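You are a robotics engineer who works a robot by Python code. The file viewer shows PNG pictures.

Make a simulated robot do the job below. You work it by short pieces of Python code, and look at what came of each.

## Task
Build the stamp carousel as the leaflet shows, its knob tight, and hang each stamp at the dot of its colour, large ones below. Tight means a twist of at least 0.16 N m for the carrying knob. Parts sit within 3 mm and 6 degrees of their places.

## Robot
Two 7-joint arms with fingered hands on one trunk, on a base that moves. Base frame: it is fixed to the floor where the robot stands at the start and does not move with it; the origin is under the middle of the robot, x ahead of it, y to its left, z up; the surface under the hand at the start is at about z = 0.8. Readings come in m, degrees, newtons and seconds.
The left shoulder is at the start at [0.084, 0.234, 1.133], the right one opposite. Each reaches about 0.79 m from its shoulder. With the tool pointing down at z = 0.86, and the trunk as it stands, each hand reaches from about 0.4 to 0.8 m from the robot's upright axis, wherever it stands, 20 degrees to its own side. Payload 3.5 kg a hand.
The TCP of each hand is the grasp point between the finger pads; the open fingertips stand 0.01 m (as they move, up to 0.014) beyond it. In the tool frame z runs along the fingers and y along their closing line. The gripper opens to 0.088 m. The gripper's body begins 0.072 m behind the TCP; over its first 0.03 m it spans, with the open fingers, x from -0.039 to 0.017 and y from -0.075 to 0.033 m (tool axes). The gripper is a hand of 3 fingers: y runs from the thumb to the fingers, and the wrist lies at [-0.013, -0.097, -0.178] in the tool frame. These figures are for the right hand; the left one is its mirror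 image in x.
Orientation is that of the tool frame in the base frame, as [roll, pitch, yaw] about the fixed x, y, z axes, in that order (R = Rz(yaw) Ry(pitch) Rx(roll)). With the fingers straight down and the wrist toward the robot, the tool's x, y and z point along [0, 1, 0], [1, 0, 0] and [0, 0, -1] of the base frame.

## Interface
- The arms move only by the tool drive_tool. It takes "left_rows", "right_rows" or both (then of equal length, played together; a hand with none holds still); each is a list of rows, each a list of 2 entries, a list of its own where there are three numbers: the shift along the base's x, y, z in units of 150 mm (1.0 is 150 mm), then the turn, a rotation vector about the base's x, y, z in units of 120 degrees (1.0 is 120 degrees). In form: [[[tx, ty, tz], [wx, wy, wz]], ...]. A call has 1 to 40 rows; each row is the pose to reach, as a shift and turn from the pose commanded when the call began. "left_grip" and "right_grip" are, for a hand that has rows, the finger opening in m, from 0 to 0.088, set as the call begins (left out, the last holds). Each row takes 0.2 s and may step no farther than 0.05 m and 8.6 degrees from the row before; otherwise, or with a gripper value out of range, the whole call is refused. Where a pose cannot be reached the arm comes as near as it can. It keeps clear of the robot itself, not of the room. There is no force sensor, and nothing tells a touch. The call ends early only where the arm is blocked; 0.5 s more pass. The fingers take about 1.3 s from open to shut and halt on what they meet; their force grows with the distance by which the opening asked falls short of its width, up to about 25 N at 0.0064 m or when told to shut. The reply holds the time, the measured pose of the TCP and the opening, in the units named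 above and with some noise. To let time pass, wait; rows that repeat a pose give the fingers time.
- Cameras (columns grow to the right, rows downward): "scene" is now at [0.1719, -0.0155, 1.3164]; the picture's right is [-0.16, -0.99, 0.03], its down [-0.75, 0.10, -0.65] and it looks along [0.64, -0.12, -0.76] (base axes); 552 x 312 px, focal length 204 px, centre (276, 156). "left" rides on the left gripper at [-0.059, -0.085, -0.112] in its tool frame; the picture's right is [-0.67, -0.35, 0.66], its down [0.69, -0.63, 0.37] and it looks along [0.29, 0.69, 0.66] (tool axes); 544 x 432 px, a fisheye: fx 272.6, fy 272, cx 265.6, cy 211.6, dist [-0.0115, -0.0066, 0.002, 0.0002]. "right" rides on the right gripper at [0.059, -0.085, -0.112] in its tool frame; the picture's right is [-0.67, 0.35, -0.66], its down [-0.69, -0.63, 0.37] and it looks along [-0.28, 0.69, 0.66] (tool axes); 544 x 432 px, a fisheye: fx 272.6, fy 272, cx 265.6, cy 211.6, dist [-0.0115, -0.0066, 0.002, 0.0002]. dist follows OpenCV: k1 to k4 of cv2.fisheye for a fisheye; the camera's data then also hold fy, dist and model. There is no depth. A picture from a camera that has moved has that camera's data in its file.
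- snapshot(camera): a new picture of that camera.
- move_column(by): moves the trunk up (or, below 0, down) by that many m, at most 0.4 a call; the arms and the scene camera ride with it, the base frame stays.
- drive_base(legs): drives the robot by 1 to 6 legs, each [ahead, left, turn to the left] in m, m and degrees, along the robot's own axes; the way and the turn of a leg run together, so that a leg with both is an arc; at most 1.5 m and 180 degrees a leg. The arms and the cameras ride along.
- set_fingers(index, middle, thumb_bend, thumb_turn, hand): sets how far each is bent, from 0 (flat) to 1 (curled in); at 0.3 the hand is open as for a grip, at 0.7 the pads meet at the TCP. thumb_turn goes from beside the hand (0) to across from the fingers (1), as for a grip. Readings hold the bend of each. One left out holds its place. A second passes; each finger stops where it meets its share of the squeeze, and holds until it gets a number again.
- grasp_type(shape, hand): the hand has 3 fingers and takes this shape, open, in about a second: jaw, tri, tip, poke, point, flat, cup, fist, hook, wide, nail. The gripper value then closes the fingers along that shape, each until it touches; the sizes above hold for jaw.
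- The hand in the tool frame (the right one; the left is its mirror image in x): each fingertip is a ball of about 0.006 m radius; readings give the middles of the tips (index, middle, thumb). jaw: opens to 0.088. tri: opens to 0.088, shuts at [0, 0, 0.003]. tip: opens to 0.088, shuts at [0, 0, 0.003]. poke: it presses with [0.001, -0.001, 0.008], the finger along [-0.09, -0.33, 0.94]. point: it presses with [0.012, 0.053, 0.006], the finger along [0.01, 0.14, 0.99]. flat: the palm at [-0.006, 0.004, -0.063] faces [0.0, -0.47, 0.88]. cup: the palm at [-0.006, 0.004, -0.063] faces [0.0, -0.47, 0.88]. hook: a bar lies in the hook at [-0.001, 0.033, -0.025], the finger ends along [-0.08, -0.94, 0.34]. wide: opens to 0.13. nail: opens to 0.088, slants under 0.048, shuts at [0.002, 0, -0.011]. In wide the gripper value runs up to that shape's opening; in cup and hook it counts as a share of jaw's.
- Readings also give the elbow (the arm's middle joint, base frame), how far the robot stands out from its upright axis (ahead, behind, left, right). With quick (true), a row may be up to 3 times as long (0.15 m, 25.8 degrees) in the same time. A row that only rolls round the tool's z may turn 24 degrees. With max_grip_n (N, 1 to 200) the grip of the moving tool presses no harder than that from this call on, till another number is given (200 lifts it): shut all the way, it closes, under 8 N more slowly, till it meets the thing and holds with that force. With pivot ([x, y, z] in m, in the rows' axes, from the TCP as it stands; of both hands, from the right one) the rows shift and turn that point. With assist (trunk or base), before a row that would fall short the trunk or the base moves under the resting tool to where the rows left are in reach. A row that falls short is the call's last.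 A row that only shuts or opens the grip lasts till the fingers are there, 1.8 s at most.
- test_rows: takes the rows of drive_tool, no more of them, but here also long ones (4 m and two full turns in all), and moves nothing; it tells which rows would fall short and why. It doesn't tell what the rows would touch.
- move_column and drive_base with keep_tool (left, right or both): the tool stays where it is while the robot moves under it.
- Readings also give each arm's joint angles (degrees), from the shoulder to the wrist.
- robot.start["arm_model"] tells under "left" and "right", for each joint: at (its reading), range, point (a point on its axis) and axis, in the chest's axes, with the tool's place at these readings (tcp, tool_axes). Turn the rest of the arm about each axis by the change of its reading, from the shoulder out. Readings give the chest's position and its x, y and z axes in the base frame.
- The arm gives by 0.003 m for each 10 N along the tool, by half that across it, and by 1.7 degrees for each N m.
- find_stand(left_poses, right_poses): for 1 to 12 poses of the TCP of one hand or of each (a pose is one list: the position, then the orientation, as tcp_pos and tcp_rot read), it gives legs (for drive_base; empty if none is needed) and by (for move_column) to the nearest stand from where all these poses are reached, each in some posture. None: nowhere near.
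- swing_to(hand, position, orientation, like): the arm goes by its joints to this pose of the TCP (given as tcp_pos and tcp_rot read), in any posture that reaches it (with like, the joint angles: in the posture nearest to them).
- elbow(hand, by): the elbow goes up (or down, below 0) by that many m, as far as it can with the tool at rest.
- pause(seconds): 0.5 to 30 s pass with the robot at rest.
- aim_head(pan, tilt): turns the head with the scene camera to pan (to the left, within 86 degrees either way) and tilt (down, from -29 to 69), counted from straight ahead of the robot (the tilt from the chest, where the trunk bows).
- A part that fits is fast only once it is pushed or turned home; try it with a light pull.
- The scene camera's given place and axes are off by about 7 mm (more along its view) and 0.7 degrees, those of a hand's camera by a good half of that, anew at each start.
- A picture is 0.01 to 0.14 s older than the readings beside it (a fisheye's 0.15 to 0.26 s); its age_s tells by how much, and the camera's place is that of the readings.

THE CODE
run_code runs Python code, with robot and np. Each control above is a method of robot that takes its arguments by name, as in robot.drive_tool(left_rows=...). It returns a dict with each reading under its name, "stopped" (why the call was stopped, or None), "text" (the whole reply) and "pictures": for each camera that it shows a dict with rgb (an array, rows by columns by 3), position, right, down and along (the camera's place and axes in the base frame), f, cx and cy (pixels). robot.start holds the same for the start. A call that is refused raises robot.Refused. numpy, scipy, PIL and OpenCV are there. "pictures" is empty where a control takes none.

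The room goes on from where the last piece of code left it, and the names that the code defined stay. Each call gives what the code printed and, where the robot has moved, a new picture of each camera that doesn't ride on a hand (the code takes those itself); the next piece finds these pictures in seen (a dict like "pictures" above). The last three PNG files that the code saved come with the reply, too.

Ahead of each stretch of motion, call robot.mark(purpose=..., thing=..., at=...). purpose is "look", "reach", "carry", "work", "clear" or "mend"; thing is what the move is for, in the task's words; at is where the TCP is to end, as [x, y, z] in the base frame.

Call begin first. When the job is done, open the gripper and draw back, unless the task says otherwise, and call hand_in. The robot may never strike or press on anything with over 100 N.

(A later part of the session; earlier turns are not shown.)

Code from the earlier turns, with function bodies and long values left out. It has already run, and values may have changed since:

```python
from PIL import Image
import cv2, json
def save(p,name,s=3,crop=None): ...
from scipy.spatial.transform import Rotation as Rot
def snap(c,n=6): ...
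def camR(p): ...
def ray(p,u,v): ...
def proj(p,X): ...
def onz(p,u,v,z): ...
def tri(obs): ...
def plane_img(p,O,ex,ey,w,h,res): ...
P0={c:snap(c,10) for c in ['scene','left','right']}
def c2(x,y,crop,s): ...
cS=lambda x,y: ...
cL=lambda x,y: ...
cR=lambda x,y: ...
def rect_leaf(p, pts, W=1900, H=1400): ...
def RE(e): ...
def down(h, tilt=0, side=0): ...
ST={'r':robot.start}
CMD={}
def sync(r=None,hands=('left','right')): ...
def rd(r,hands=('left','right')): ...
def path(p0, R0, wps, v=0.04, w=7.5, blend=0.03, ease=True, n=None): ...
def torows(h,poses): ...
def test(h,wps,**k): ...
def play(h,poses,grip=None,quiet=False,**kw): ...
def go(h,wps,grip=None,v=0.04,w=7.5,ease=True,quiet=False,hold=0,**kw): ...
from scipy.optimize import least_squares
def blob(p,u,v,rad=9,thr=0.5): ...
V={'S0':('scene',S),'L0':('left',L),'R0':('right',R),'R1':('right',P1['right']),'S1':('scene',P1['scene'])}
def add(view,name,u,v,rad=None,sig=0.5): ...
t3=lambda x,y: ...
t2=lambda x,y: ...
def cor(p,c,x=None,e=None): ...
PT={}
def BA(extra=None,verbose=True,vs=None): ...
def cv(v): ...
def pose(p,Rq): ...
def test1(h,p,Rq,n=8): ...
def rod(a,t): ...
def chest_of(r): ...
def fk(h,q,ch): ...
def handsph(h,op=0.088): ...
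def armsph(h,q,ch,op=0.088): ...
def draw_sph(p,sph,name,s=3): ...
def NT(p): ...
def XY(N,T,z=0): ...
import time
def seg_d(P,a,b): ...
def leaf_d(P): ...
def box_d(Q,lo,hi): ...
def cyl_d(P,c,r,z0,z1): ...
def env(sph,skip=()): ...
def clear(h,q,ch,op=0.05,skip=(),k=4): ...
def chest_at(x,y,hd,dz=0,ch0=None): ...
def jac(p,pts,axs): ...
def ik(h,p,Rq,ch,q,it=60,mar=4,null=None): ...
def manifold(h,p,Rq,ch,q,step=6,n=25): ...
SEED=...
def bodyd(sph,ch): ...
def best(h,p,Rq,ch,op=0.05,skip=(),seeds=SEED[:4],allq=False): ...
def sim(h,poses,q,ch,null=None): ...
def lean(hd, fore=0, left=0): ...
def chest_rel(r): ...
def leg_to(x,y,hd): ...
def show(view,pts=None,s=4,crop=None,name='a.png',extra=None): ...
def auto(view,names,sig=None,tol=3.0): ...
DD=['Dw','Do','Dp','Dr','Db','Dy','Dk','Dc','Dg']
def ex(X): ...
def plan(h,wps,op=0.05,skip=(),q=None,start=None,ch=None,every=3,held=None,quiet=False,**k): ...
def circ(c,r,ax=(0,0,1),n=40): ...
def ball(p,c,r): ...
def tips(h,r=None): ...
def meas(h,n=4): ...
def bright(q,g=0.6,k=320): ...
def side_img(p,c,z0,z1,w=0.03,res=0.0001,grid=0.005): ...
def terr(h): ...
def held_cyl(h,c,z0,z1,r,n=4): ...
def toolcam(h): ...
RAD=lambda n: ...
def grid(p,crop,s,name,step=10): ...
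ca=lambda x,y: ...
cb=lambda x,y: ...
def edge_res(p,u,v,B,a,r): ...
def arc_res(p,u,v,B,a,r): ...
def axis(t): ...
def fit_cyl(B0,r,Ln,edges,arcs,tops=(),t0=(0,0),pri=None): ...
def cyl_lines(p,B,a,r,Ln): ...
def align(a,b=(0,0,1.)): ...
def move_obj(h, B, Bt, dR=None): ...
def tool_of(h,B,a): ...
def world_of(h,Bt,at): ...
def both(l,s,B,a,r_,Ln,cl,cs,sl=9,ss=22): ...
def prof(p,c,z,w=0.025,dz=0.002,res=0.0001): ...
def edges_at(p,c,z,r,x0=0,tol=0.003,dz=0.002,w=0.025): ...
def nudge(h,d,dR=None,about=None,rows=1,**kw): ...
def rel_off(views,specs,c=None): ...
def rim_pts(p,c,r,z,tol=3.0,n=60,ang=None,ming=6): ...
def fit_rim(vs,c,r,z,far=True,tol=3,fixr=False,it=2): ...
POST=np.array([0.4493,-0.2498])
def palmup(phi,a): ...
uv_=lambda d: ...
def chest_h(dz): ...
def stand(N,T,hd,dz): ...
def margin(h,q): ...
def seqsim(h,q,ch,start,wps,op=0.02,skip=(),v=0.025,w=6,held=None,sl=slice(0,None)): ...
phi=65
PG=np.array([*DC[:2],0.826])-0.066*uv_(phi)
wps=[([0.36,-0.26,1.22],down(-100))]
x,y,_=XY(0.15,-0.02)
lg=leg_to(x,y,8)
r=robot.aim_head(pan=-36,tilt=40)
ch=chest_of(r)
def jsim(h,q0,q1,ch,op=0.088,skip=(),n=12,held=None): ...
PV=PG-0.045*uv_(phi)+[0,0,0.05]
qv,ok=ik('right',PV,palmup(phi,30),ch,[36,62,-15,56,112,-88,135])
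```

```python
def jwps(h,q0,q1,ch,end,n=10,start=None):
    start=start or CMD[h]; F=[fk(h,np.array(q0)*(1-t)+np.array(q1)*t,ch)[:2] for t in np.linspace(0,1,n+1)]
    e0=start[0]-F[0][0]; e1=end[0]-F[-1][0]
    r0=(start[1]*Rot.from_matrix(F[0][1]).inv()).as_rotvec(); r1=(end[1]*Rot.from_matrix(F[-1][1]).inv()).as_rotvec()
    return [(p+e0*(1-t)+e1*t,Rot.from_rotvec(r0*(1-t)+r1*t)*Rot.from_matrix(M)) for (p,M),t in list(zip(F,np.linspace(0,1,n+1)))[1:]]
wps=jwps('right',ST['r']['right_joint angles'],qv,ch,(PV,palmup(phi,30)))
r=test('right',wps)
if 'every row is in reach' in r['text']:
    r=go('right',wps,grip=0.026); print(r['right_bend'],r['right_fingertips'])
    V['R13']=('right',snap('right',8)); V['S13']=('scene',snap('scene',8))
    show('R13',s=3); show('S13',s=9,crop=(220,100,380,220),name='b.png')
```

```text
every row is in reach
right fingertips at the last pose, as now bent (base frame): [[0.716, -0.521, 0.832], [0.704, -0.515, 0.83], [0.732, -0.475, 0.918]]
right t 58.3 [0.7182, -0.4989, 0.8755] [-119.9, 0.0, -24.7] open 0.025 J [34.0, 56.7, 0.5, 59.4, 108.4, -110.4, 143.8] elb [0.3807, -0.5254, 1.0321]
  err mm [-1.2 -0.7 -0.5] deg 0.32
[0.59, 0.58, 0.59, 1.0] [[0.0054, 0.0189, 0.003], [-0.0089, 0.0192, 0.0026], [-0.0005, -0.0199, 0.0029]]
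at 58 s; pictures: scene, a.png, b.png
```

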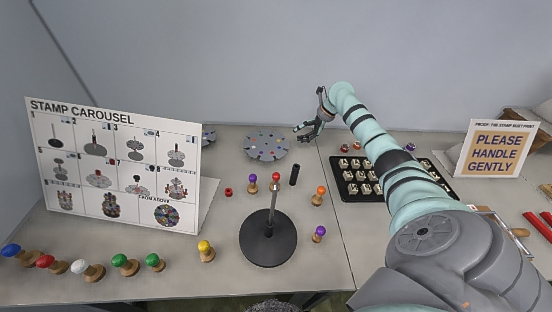

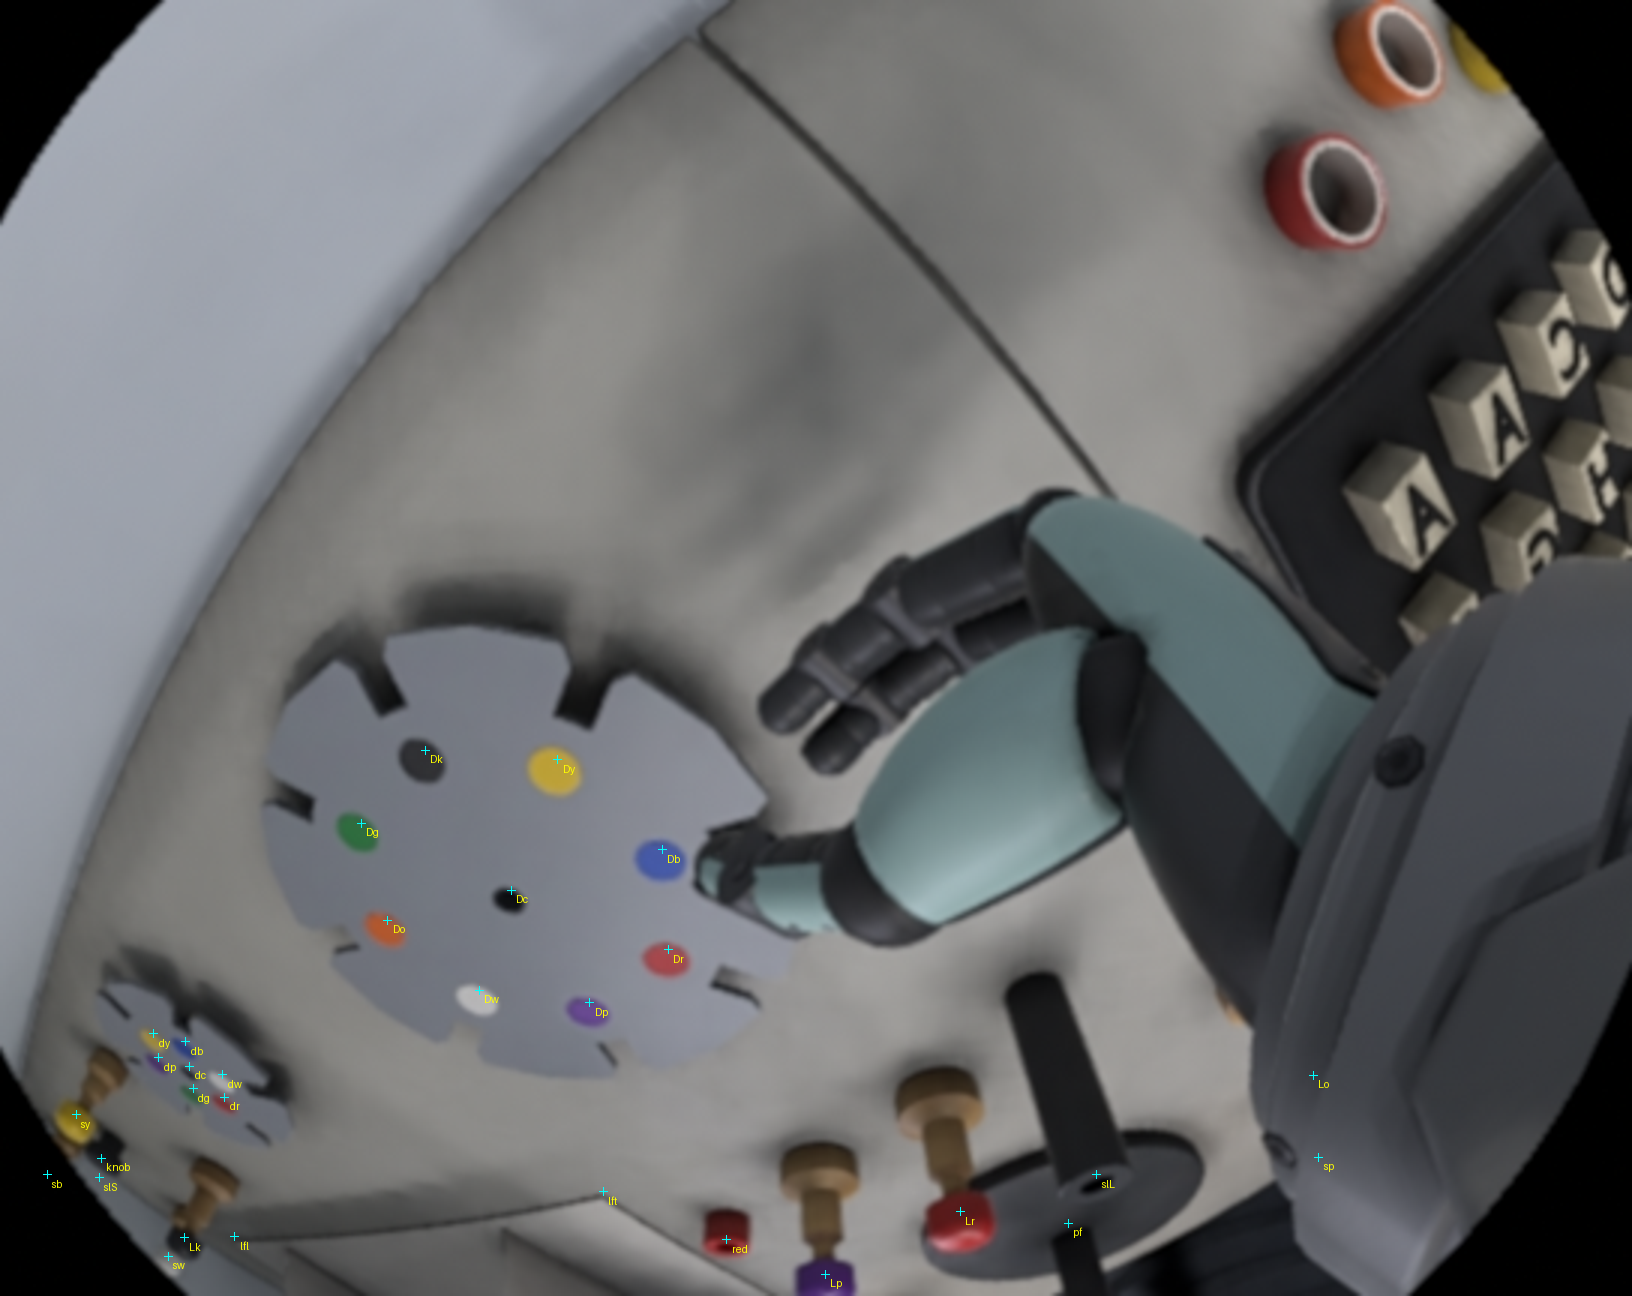

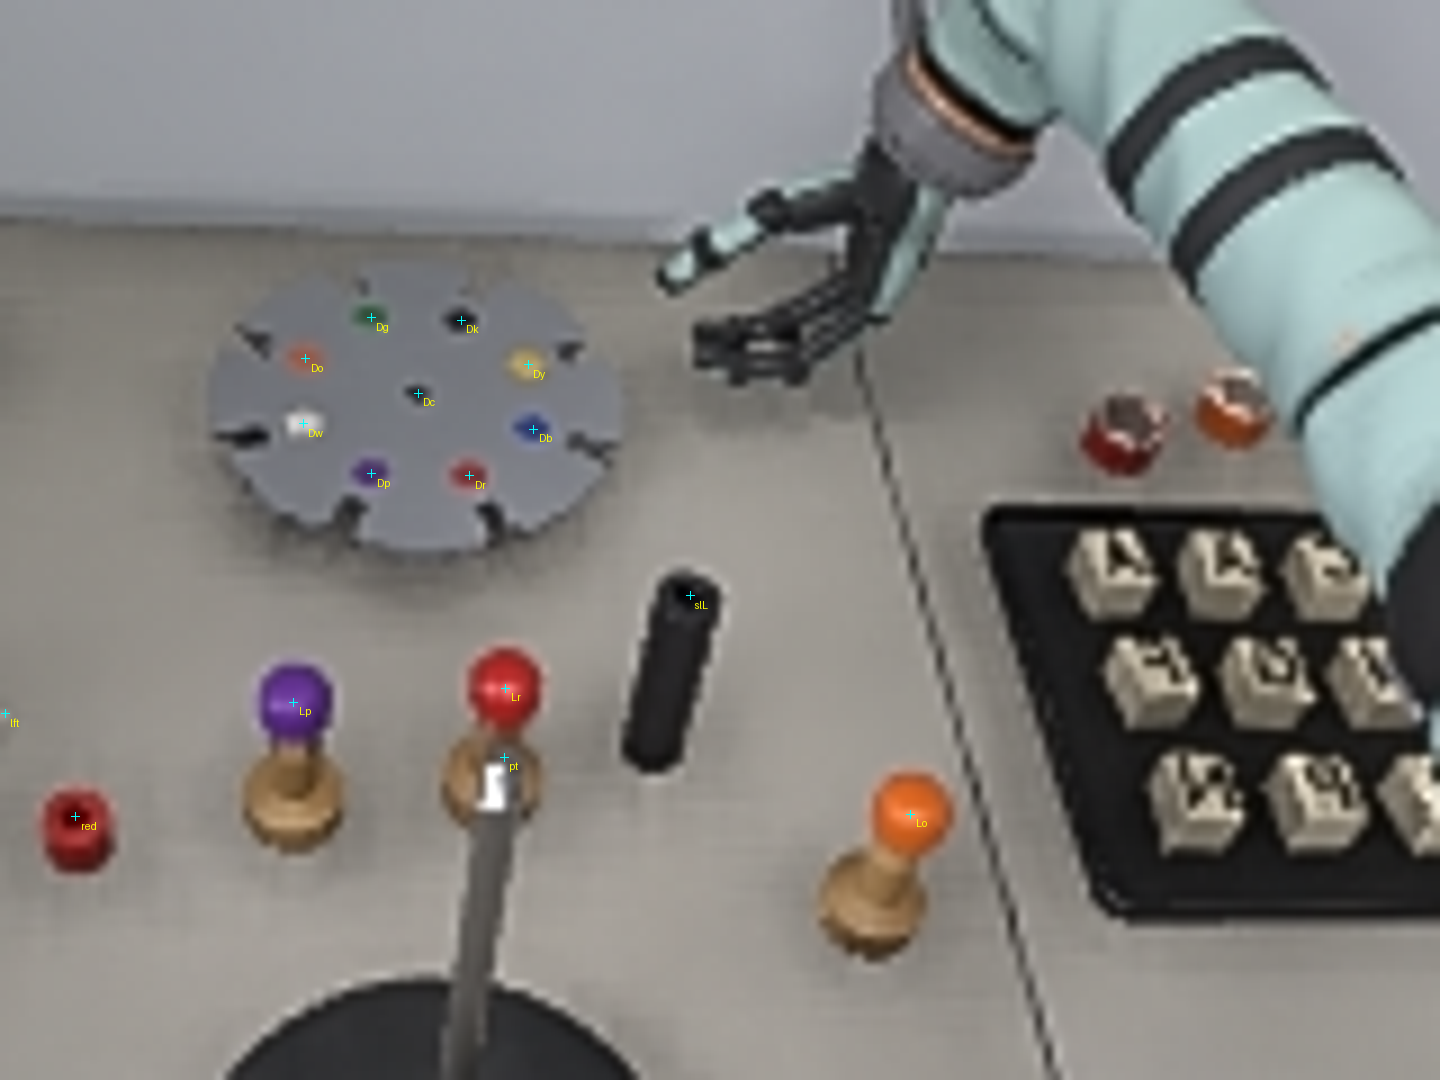

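```python
auto('R13',DD,tol=6); auto('S13',DD+['Lp','Lr','Lo','sp','Ly','sg','Lg'])
add('R13','Lr',*t3(959,1221),None,0.8); add('R13','slL',*t3(1090,1187),None,0.6); add('R13','lft',*t3(603,1197),None,0.8); add('R13','red',*t3(726,1247),None,0.8); add('R13','dy',*t3(151,1039),None,0.8); add('R13','dw',*t3(220,1083),None,0.8); add('R13','dr',*t3(223,1105),None,0.8)
add('S13','slL',*c2(690,594,(220,100),9),None,0.5); add('S13','red',*c2(76,817,(220,100),9),None,0.5)
for n,xy in dict(sp=(755,189),Lo=(602,365),red=(807,1121)).items(): add('L10',n,*t3(*xy),None,0.7)
add('L12','sp',*t3(962,519),None,0.5);add('L12','Lp',*t3(747,1014),None,0.6);add('L12','red',*t3(858,1142),None,0.7)
t0=time.time(); BA(ex,False); print(time.time()-t0)
for n in ['Dc','Dy','Db','dc','Lp','sp','slL','red','pt','lft']: print(n,PT[n])
r=ST['r']; Rq=RE(r['right_tcp_rot']); tp=np.array(r['right_tcp_pos'])
res=0.00015; ex_=-uv_(phi); O=tp+uv_(phi)*0.04+[0,0,0.09]+Rq.apply([-0.011,0,0])
im=plane_img(bright(cv('S13')),O,ex_,[0,0,-1],0.19,0.15,res).copy()
for k in range(20): cv2.line(im,(int(k*.01/res),0),(int(k*.01/res),1000),(255,255,0) if k==4 else (110,110,60),1)
for k in range(16): cv2.line(im,(0,int(k*.01/res)),(1300,int(k*.01/res)),(255,255,0) if k==9 else (110,110,60),1)
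for t in tips('right'): cv2.circle(im,(int((t-O)@ex_/res),int((O[2]-t[2])/res)),int(0.006/res),(255,0,255),1)
Image.fromarray(im).save('a.png')
q=cv('R13'); o={i:ball(q,t,0.006) for i,t in enumerate(tips('right'))}; o['r']=circ(PT['Dc'],0.089,n=90)
show(bright(q),o,s=6,crop=(150,150,400,340),name='b.png')
```

```text
scene [-0.7424  0.1189  1.6251] [-0.6449  0.3924 -0.8369] sd [1.  1.2 1. ] [0.09 0.08 0.07]
left [-1.7358 -0.5075  2.712 ] [-0.2912 -0.0324 -0.1751] sd [0.9 0.6 0.8] [0.08 0.09 0.07]
right [ 1.002  -1.9097 -7.88  ] [ 0.0347 -0.0621  0.2844] sd [0.7 0.7 1.1] [0.1  0.08 0.08]
11.956228971481323
Dc [ 0.7662 -0.3964  0.824 ]
Dy [ 0.7641 -0.4489  0.8239]
Db [ 0.7275 -0.4319  0.824 ]
dc [ 0.9071 -0.1803  0.824 ]
Lp [ 0.6055 -0.2689  0.8683]
sp [ 0.384  -0.3652  0.8563]
slL [ 0.5758 -0.4026  0.8927]
red [ 0.6234 -0.1962  0.8209]
pt [ 0.4505 -0.249   1.0467]
lft [ 0.6874 -0.1898  0.8049]
at 58 s; pictures: a.png, b.png
```

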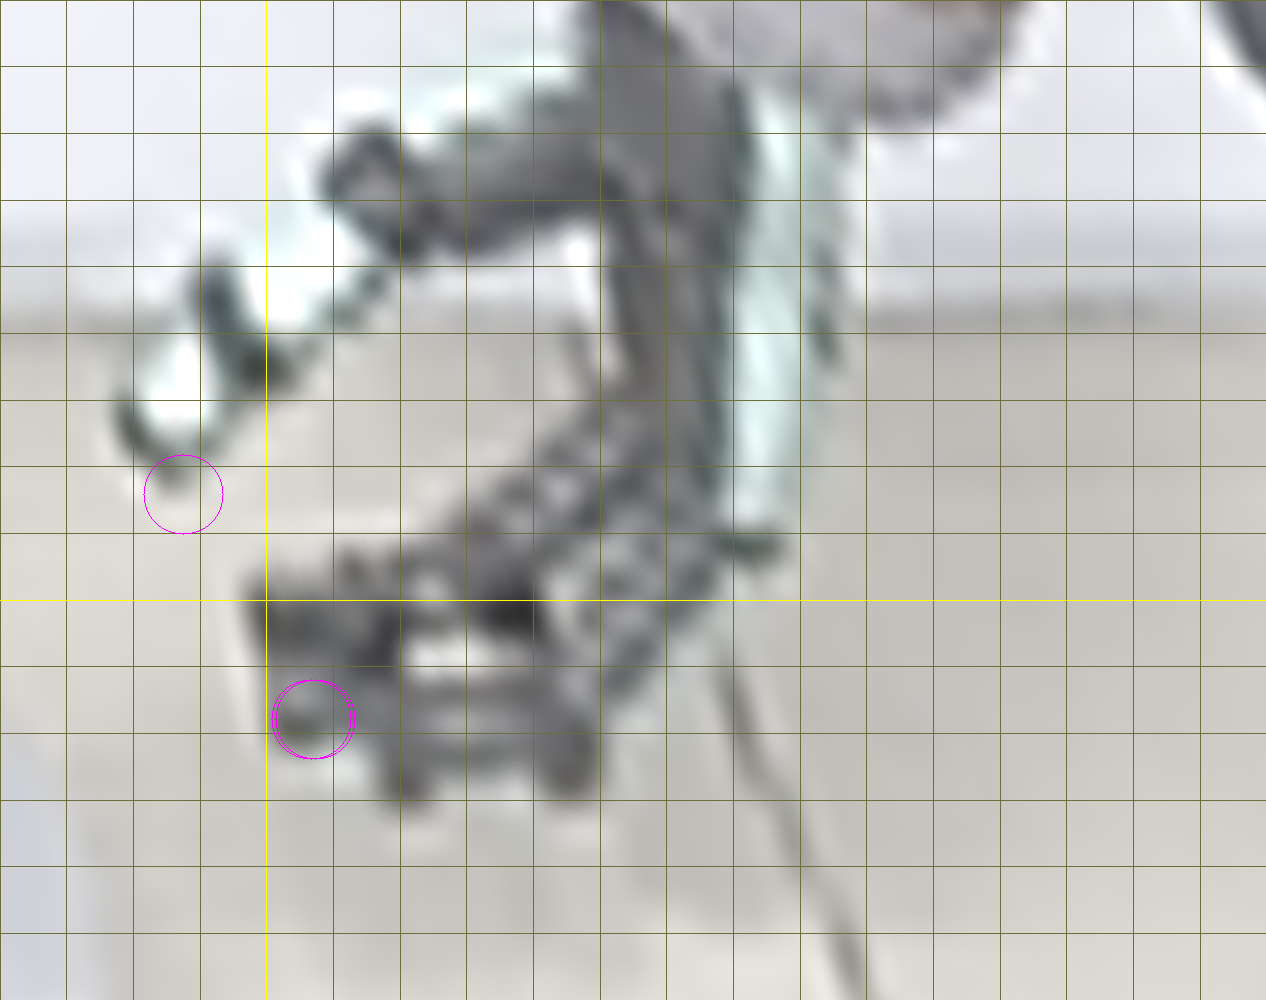

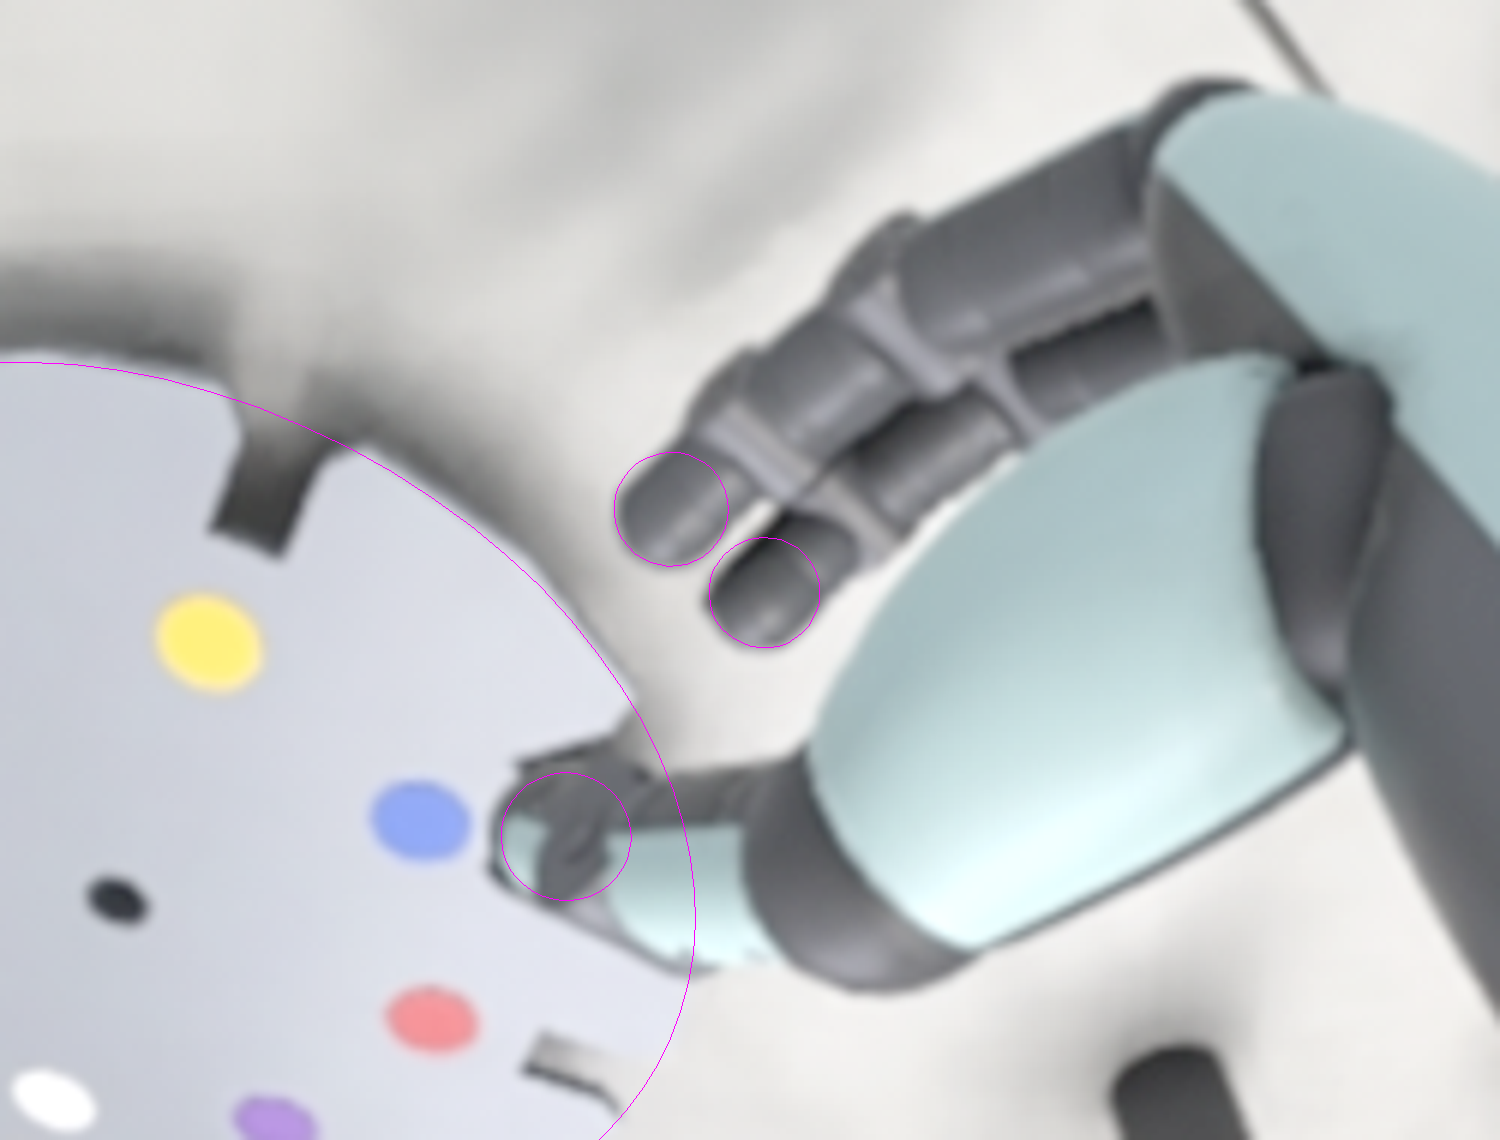

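```python
ZT=0.802; DC=PT['Dc'].copy(); phi=65.0
RD=palmup(phi,33); tipt=np.array([-0.0012,0.019,0.003])
TG=np.array([*DC[:2],0.8115])-0.0745*uv_(phi); PG=TG-RD.apply(tipt); print(PG)
e=terr('right')
r=go('right',[(PG-0.026*uv_(phi)+[0,0,0.015]-e,RD,0.02),(PG-0.023*uv_(phi)-e,RD,0.008)])
print(tips('right'))
V['R14']=('right',snap('right',6)); q=cv('R14'); o={i:ball(q,t,0.006) for i,t in enumerate(tips('right'))}; o['r']=circ(PT['Dc'],0.0895,n=90); o.update({n:PT[n] for n in DD})
show(bright(q,0.8,280),o,s=5,crop=(120,130,420,380),name='b.png')
```

```text
[ 0.7391 -0.4573  0.8291]
right t 60.4 [0.732, -0.4773, 0.8295] [-123.2, 0.1, -24.5] open 0.025 J [36.8, 51.8, -3.6, 54.9, 99.8, -104.7, 140.6] elb [0.3959, -0.5037, 1.0164]
  err mm [ 1.4  0.1 -0.1] deg 0.55
[[ 0.7336 -0.4867  0.812 ]
 [ 0.7208 -0.4806  0.8124]
 [ 0.7371 -0.465   0.8446]]
at 60 s; pictures: scene, b.png
```

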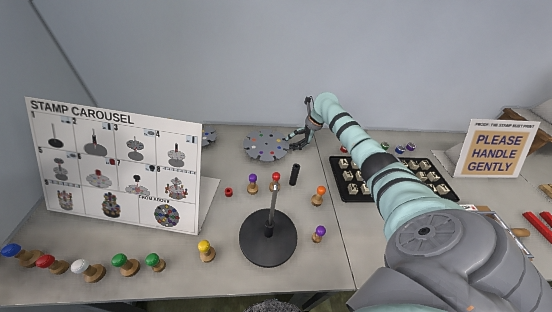

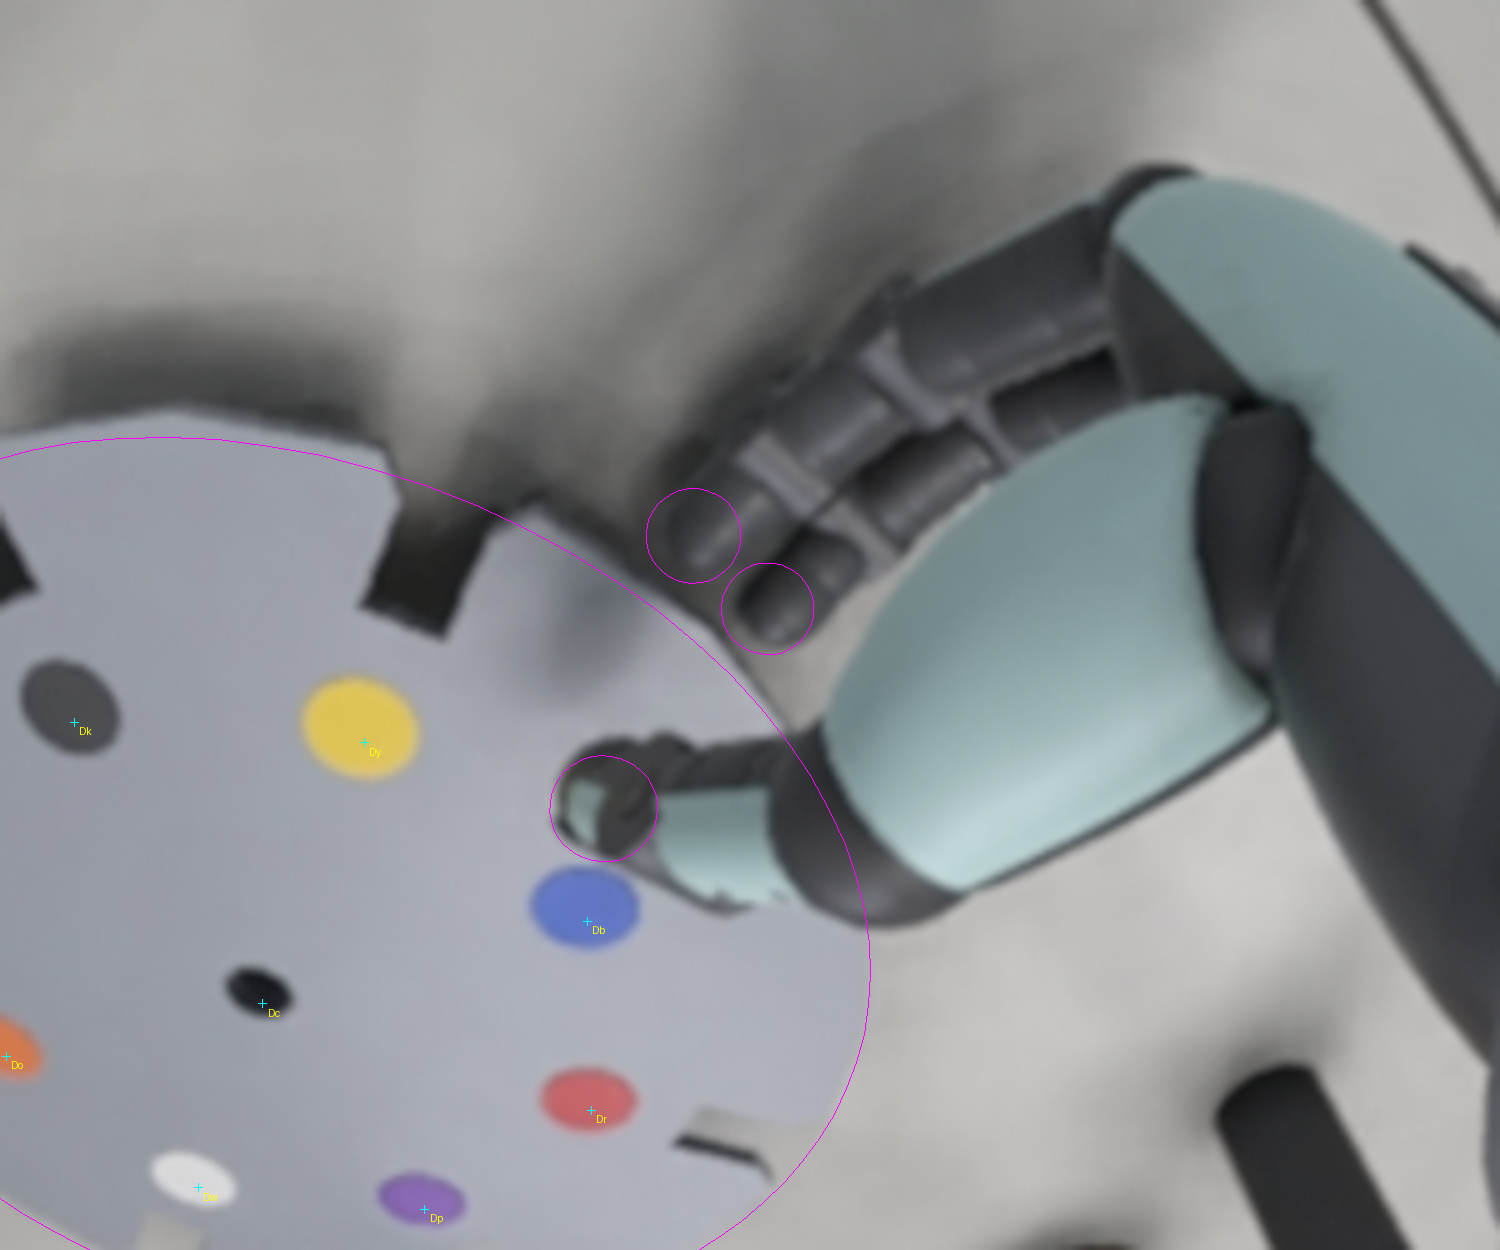

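```python
DANG=dict(Dr=0,Db=45,Dy=90,Dk=135,Dg=180,Do=225,Dw=270,Dp=315)
dANG=dict(dg=0,dr=60,dw=120,db=180,dy=240,dp=300)
def dmodel(big=True):
    A,r_=(DANG,0.0526) if big else (dANG,0.0246)
    M={n:r_*uv_(a) for n,a in A.items()}; M['Dc' if big else 'dc']=np.zeros(3); return M
print([round(np.linalg.norm((PT[n]-PT['dc'])[:2]),4) for n in dANG],[round(np.degrees(np.arctan2(*(PT[n]-PT['dc'])[1::-1])),1) for n in dANG],[round(np.linalg.norm((PT[n]-PT['Dc'])[:2]),4) for n in DANG])
def ell_center(p,X,nrm,rad,rp):
    # image centroid of a flat dot minus the projection of its centre
    C=proj(p,circ(X,rad,nrm,33)[:-1]); m=cv2.moments(C.astype(np.float32)); return np.array([m['m10'],m['m01']])/m['m00']-proj(p,X)
def disc_fit(views,c0,R0,big=True,flat=False,tol=8,names=None,skip=(),verbose=True):
    M=dmodel(big); c=np.array(c0,float); Rq=R0
    for it in range(2):
        data=[]
        for k,p in enumerate(views):
            for n,X in M.items():
                if (names and n not in names) or n in skip or (k,n) in skip: continue
                W=c+Rq.apply(X); u,v=proj(p,W); rad=0.0068 if n[1]!='c' else 0.0055; rp=rad/np.linalg.norm(W-p['position'])*p['f']
                if not(3<u<p['rgb'].shape[1]-4 and 3<v<p['rgb'].shape[0]-4): continue
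                C=proj(p,circ(W,rad,Rq.apply([0,0,1]),33)); ra=np.sqrt(cv2.contourArea(C.astype(np.float32))/np.pi)
                b=blob(p,u,v,int(rp*1.5+3)); b=blob(p,b[0],b[1],int(rp*1.5+3)) if b[2] else b
                if 0.75*ra<b[2]<1.25*ra+0.5 and np.hypot(b[0]-u,b[1]-v)<tol: data.append((k,n,b[:2]-ell_center(p,W,Rq.apply([0,0,1]),rad,rp)))
        def f(x):
            R2=Rot.from_rotvec(x[3:])*Rq; r_=[(proj(views[k],c+x[:3]+R2.apply(M[n]))-uv)/0.25 for k,n,uv in data]
            if flat: r_.append(R2.apply([0,0,1])[:2]/0.001)
            return np.concatenate(r_)
        s=least_squares(f,np.zeros(6),loss='soft_l1',x_scale=[.001]*3+[.01]*3); c=c+s.x[:3]; Rq=Rot.from_rotvec(s.x[3:])*Rq
    sd=np.sqrt(np.diag(np.linalg.pinv(s.jac.T@s.jac))); nz=Rq.apply([0,0,1]); ex1=Rq.apply([1,0,0])
    if verbose: print('disc',c,'normal deg',np.round(np.degrees(np.arcsin(nz[:2])),1),'yaw',round(np.degrees(np.arctan2(ex1[1],ex1[0])),1),'sd',np.round(sd[:3]*1000,1),np.round(np.degrees(sd[3:]),1),'used',[(k,n) for k,n,_ in data] if len(data)<8 else len(data),'rms',round(np.sqrt(np.mean(s.fun**2))*.25,2))
    return c,Rq
def tcp_from_cam(p,h):
    # tool pose implied by an uncorrected hand picture
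    r=robot.start; p0=P0[h]; Rq=RE(r[h+'_tcp_rot']); Rc=Rq.inv().as_matrix()@camR(p0); tc=Rq.inv().apply(p0['position']-np.array(r[h+'_tcp_pos']))
    Rt=camR(p)@Rc.T; return p['position']-Rt@tc,Rot.from_matrix(Rt)
Rz=lambda a:Rot.from_euler('z',a,degrees=True)
for v in ['R13','R14']:
    c,Rq=disc_fit([cor(V[v][1],'right')],DC,Rz(177.6),flat=True); c,Rq=disc_fit([cor(V[v][1],'right')],DC,Rz(177.6)); print(v,tcp_from_cam(V[v][1],'right')[0])
for i in range(4):
    p=robot.snapshot(camera='right')['pictures']['right']; t,Rq=tcp_from_cam(p,'right'); print(t,Rq.as_euler('xyz',degrees=True))
print(ST['r']['right_tcp_pos'],CMD['right'][0])
```

```text
[np.float64(0.0246), np.float64(0.0242), np.float64(0.0242), np.float64(0.0245), np.float64(0.0249), np.float64(0.0246)] [np.float64(86.0), np.float64(145.8), np.float64(-153.4), np.float64(-92.7), np.float64(-32.3), np.float64(26.6)] [np.float64(0.0527), np.float64(0.0526), np.float64(0.0526), np.float64(0.0527), np.float64(0.0526), np.float64(0.0525), np.float64(0.0528), np.float64(0.0527)]
disc [ 0.7661 -0.3967  0.8252] normal deg [ 0. -0.] yaw 177.7 sd [0.1 0.3 0.4] [0.1 0.1 0.1] used 9 rms 0.08
disc [ 0.7661 -0.3966  0.8251] normal deg [ 0.1 -0.1] yaw 177.8 sd [0.1 0.4 0.4] [0.2 0.2 0.1] used 9 rms 0.07
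R13 [ 0.7194 -0.4979  0.8769]
disc [ 0.7672 -0.3984  0.8241] normal deg [ 0. -0.] yaw 177.7 sd [0.1 0.2 0.2] [0.1 0.1 0.1] used 9 rms 0.09
disc [ 0.7672 -0.3983  0.8241] normal deg [ 0.1 -0.1] yaw 177.8 sd [0.1 0.3 0.3] [0.2 0.2 0.1] used 9 rms 0.07
R14 [ 0.7319 -0.4785  0.8302]
[ 0.7319 -0.4785  0.8302] [-123.2486    0.17    -24.3981]
[ 0.7319 -0.4785  0.8302] [-123.2486    0.17    -24.3981]
[ 0.7319 -0.4785  0.8302] [-123.2486    0.17    -24.3981]
[ 0.7319 -0.4785  0.8302] [-123.2486    0.17    -24.3981]
[0.732, -0.4773, 0.8295] [ 0.7306 -0.4774  0.8296]
at 60 s; pictures: none, as the robot has not moved
```

```python
p0=CMD['right'][0]; lat=uv_(phi+90)*0.0015
r=play('right',[(p0+uv_(phi)*s+lat*s/0.021+[0,0,-0.0014],RD) for s in (0.002,0.007,0.013,0.018,0.021)])
V['R15']=('right',snap('right',4)); c,Rq=disc_fit([cv('R15')],DC,Rz(177.6)); print(tcp_from_cam(V['R15'][1],'right')[0],r['right_fingertips'])
show(bright(cv('R15'),0.8,280),{},s=5,crop=(120,130,420,380),name='b.png')
```

```text
right t 61.9 [0.7399, -0.4581, 0.8294] [-123.4, 0.1, -24.5] open 0.0256 J [38.3, 50.3, -5.2, 55.5, 98.5, -104.1, 142.7] elb [0.4025, -0.4946, 1.0142]
  err mm [ 1.8 -0.3  1.2] deg 0.65
disc [ 0.7651 -0.3959  0.8241] normal deg [ 0.3 -0.3] yaw 177.8 sd [0.1 0.3 0.3] [0.2 0.2 0.1] used 8 rms 0.07
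[ 0.7387 -0.4577  0.83  ] [[0.0054, 0.0189, 0.003], [-0.0099, 0.0175, 0.0026], [-0.0005, -0.0199, 0.0029]]
at 62 s; pictures: scene, b.png
```

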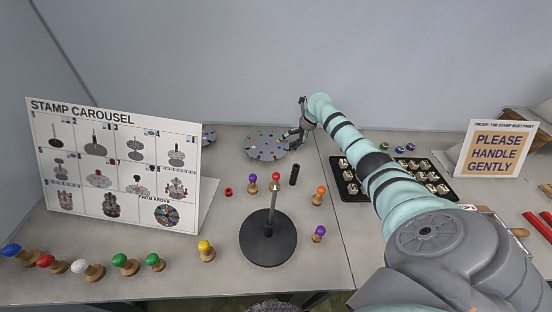

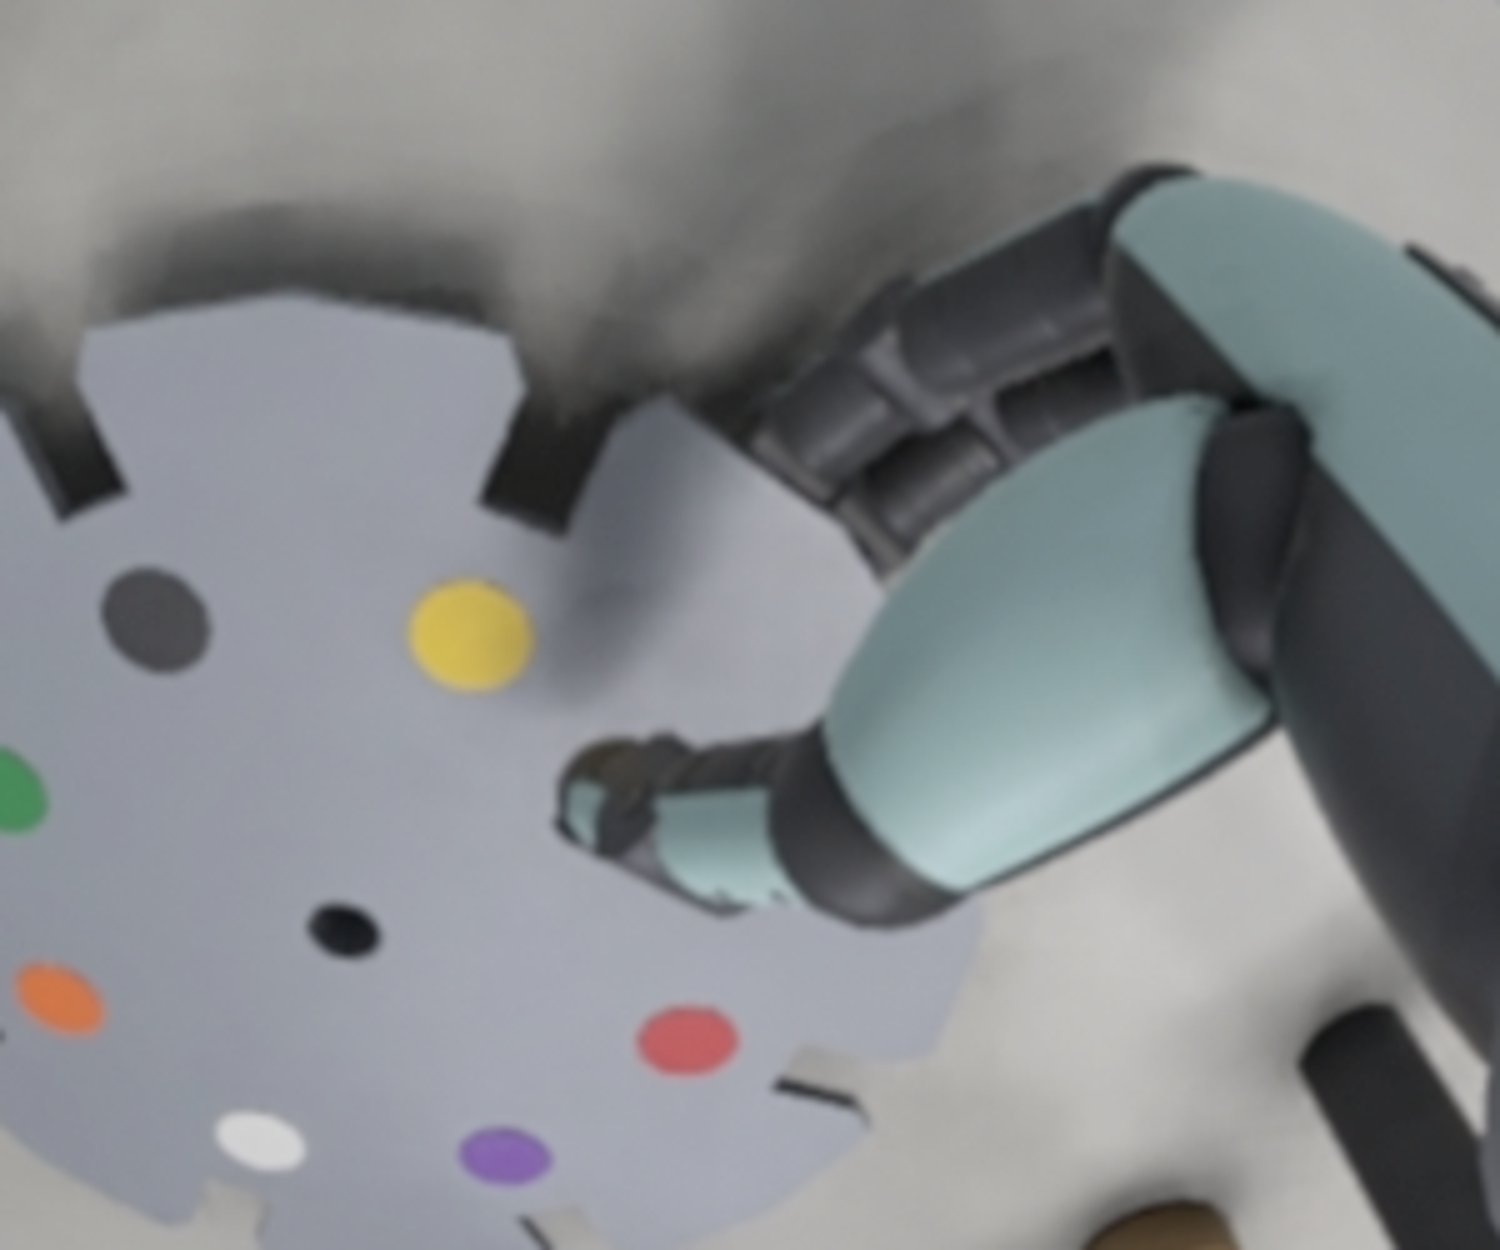

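```python
r=play('right',[CMD['right']],grip=0.0,max_grip_n=200); print(r['right_bend'],r['right_fingertips'])
V['R16']=('right',snap('right',4)); c,Rq=disc_fit([cv('R16')],c+[0.002,0.004,0.001],Rot.from_rotvec(uv_(phi+90)*np.radians(5))*Rq,tol=20); print(tcp_from_cam(V['R16'][1],'right')[0])
show(bright(cv('R16'),0.8,280),{n:c+Rq.apply(X) for n,X in dmodel().items()},s=5,crop=(100,130,420,380),name='b.png')
```

```text
right t 63.8 [0.7415, -0.4573, 0.8278] [-122.9, 0.1, -24.6] open 0.0074 J [38.0, 50.2, -4.9, 55.6, 98.6, -103.8, 142.4] elb [0.4011, -0.4952, 1.0149]
  err mm [ 3.4  0.5 -0.4] deg 0.42
[0.67, 0.66, 0.74, 1.0] [[0.0066, 0.0109, 0.002], [-0.0087, 0.0113, 0.0038], [0.0012, -0.0004, -0.0001]]
disc [ 0.7671 -0.3987  0.8251] normal deg [0.7 1. ] yaw 177.3 sd [0.1 0.2 0.2] [0.2 0.2 0.1] used 9 rms 0.08
[ 0.7413 -0.4581  0.8293]
at 64 s; pictures: scene, b.png
```

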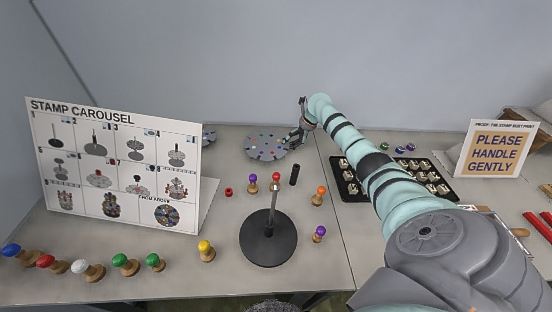

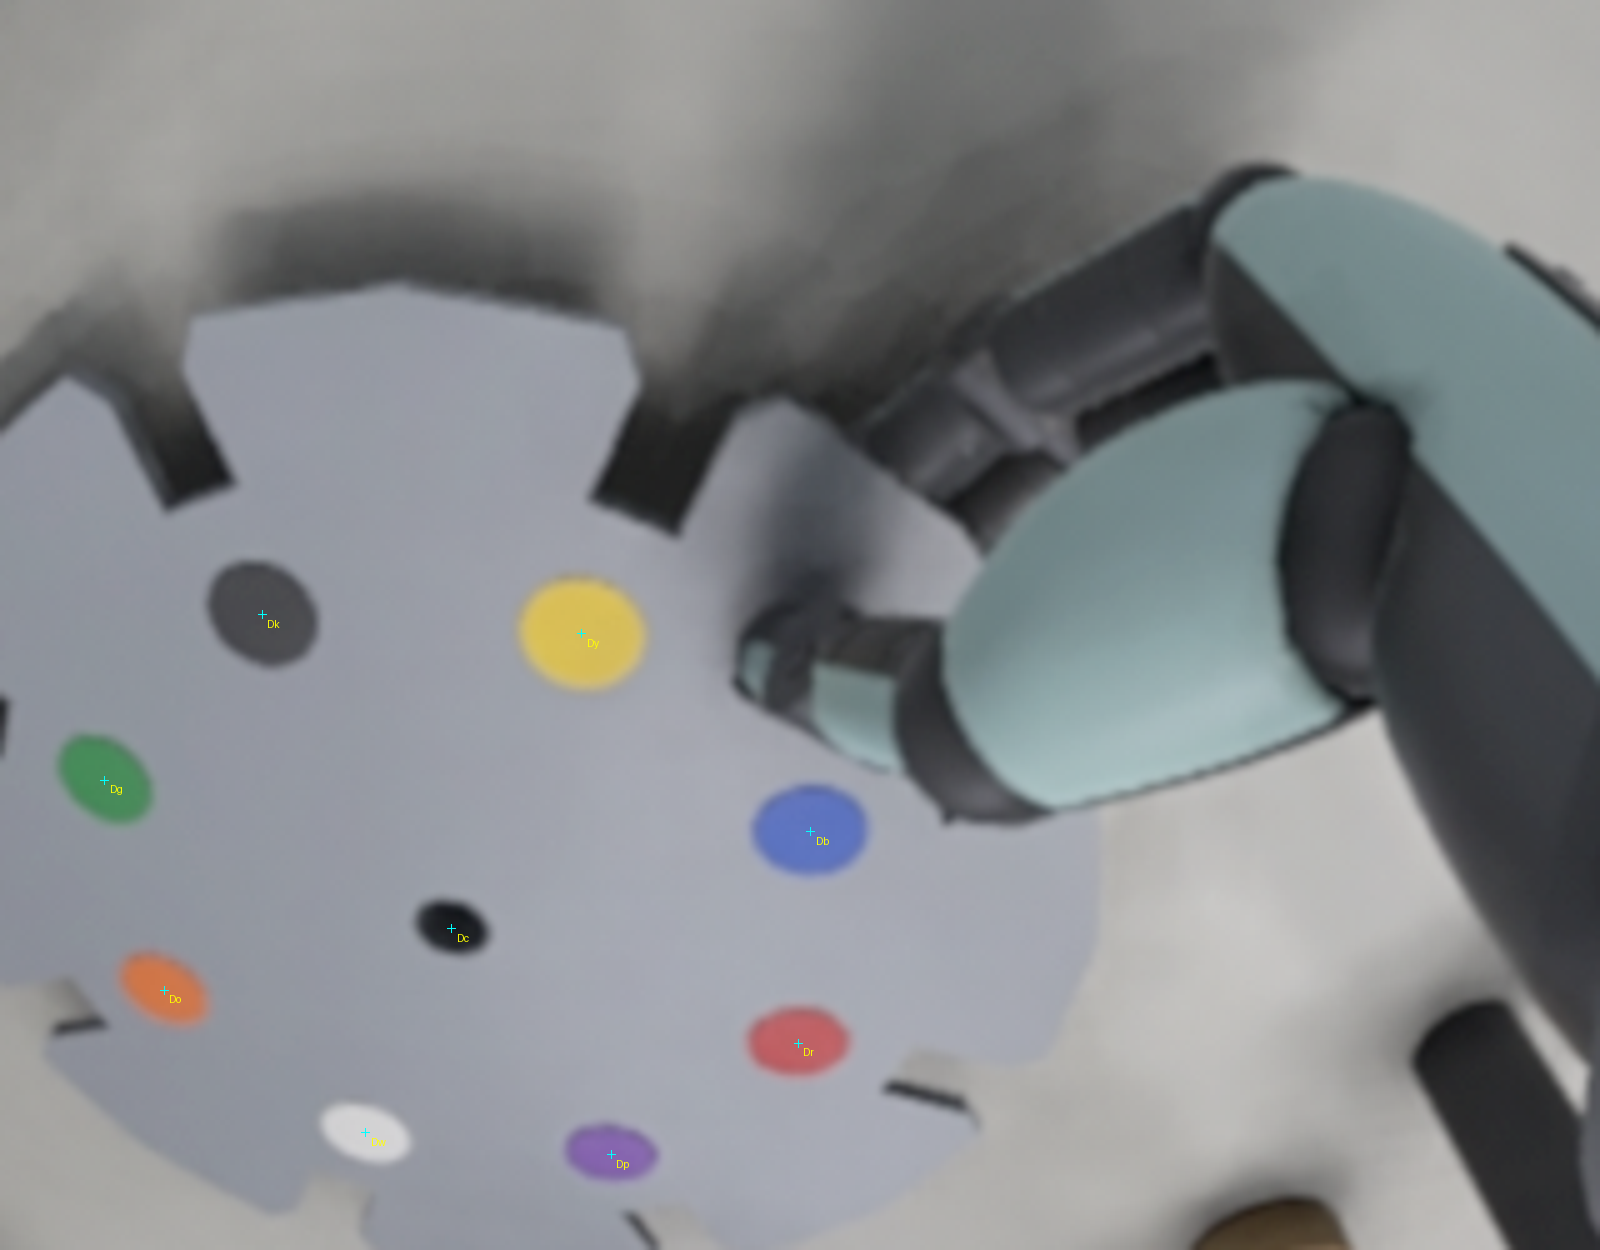

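```python
robot.mark(purpose='carry',thing='large disc',at=[0.39,-0.285,0.90])
Ct,Rt=c,Rq; t_,Rh=tcp_from_cam(V['R16'][1],'right'); DT=(Rh.inv().apply(c-t_),Rh.inv()*Rq)
p0=CMD['right'][0]
r=go('right',[(p0+[0,0,0.007],palmup(phi,20),0.005),(p0+[0,0,0.035],palmup(phi,10),0.01)],w=5); print(r['right_bend'],r['right_fingertips'])
V['R17']=('right',snap('right',4)); t_,Rh=tcp_from_cam(V['R17'][1],'right')
show(bright(cv('R17'),0.8,280),{n:t_+Rh.apply(DT[0]+DT[1].apply(X)) for n,X in dmodel().items()},s=3,name='b.png')
```

```text
right t 65.6 [0.741, -0.4572, 0.8615] [-100.2, 0.0, -24.6] open 0.0063 J [34.8, 49.0, 6.9, 49.9, 114.2, -102.9, 129.7] elb [0.39, -0.5036, 1.0046]
  err mm [ 2.9  0.6 -1.7] deg 0.45
[0.7, 0.69, 0.74, 1.0] [[0.006, 0.0103, 0.0005], [-0.0091, 0.0092, 0.0018], [0.0009, -0.001, 0.0012]]
at 66 s; pictures: scene, b.png
```

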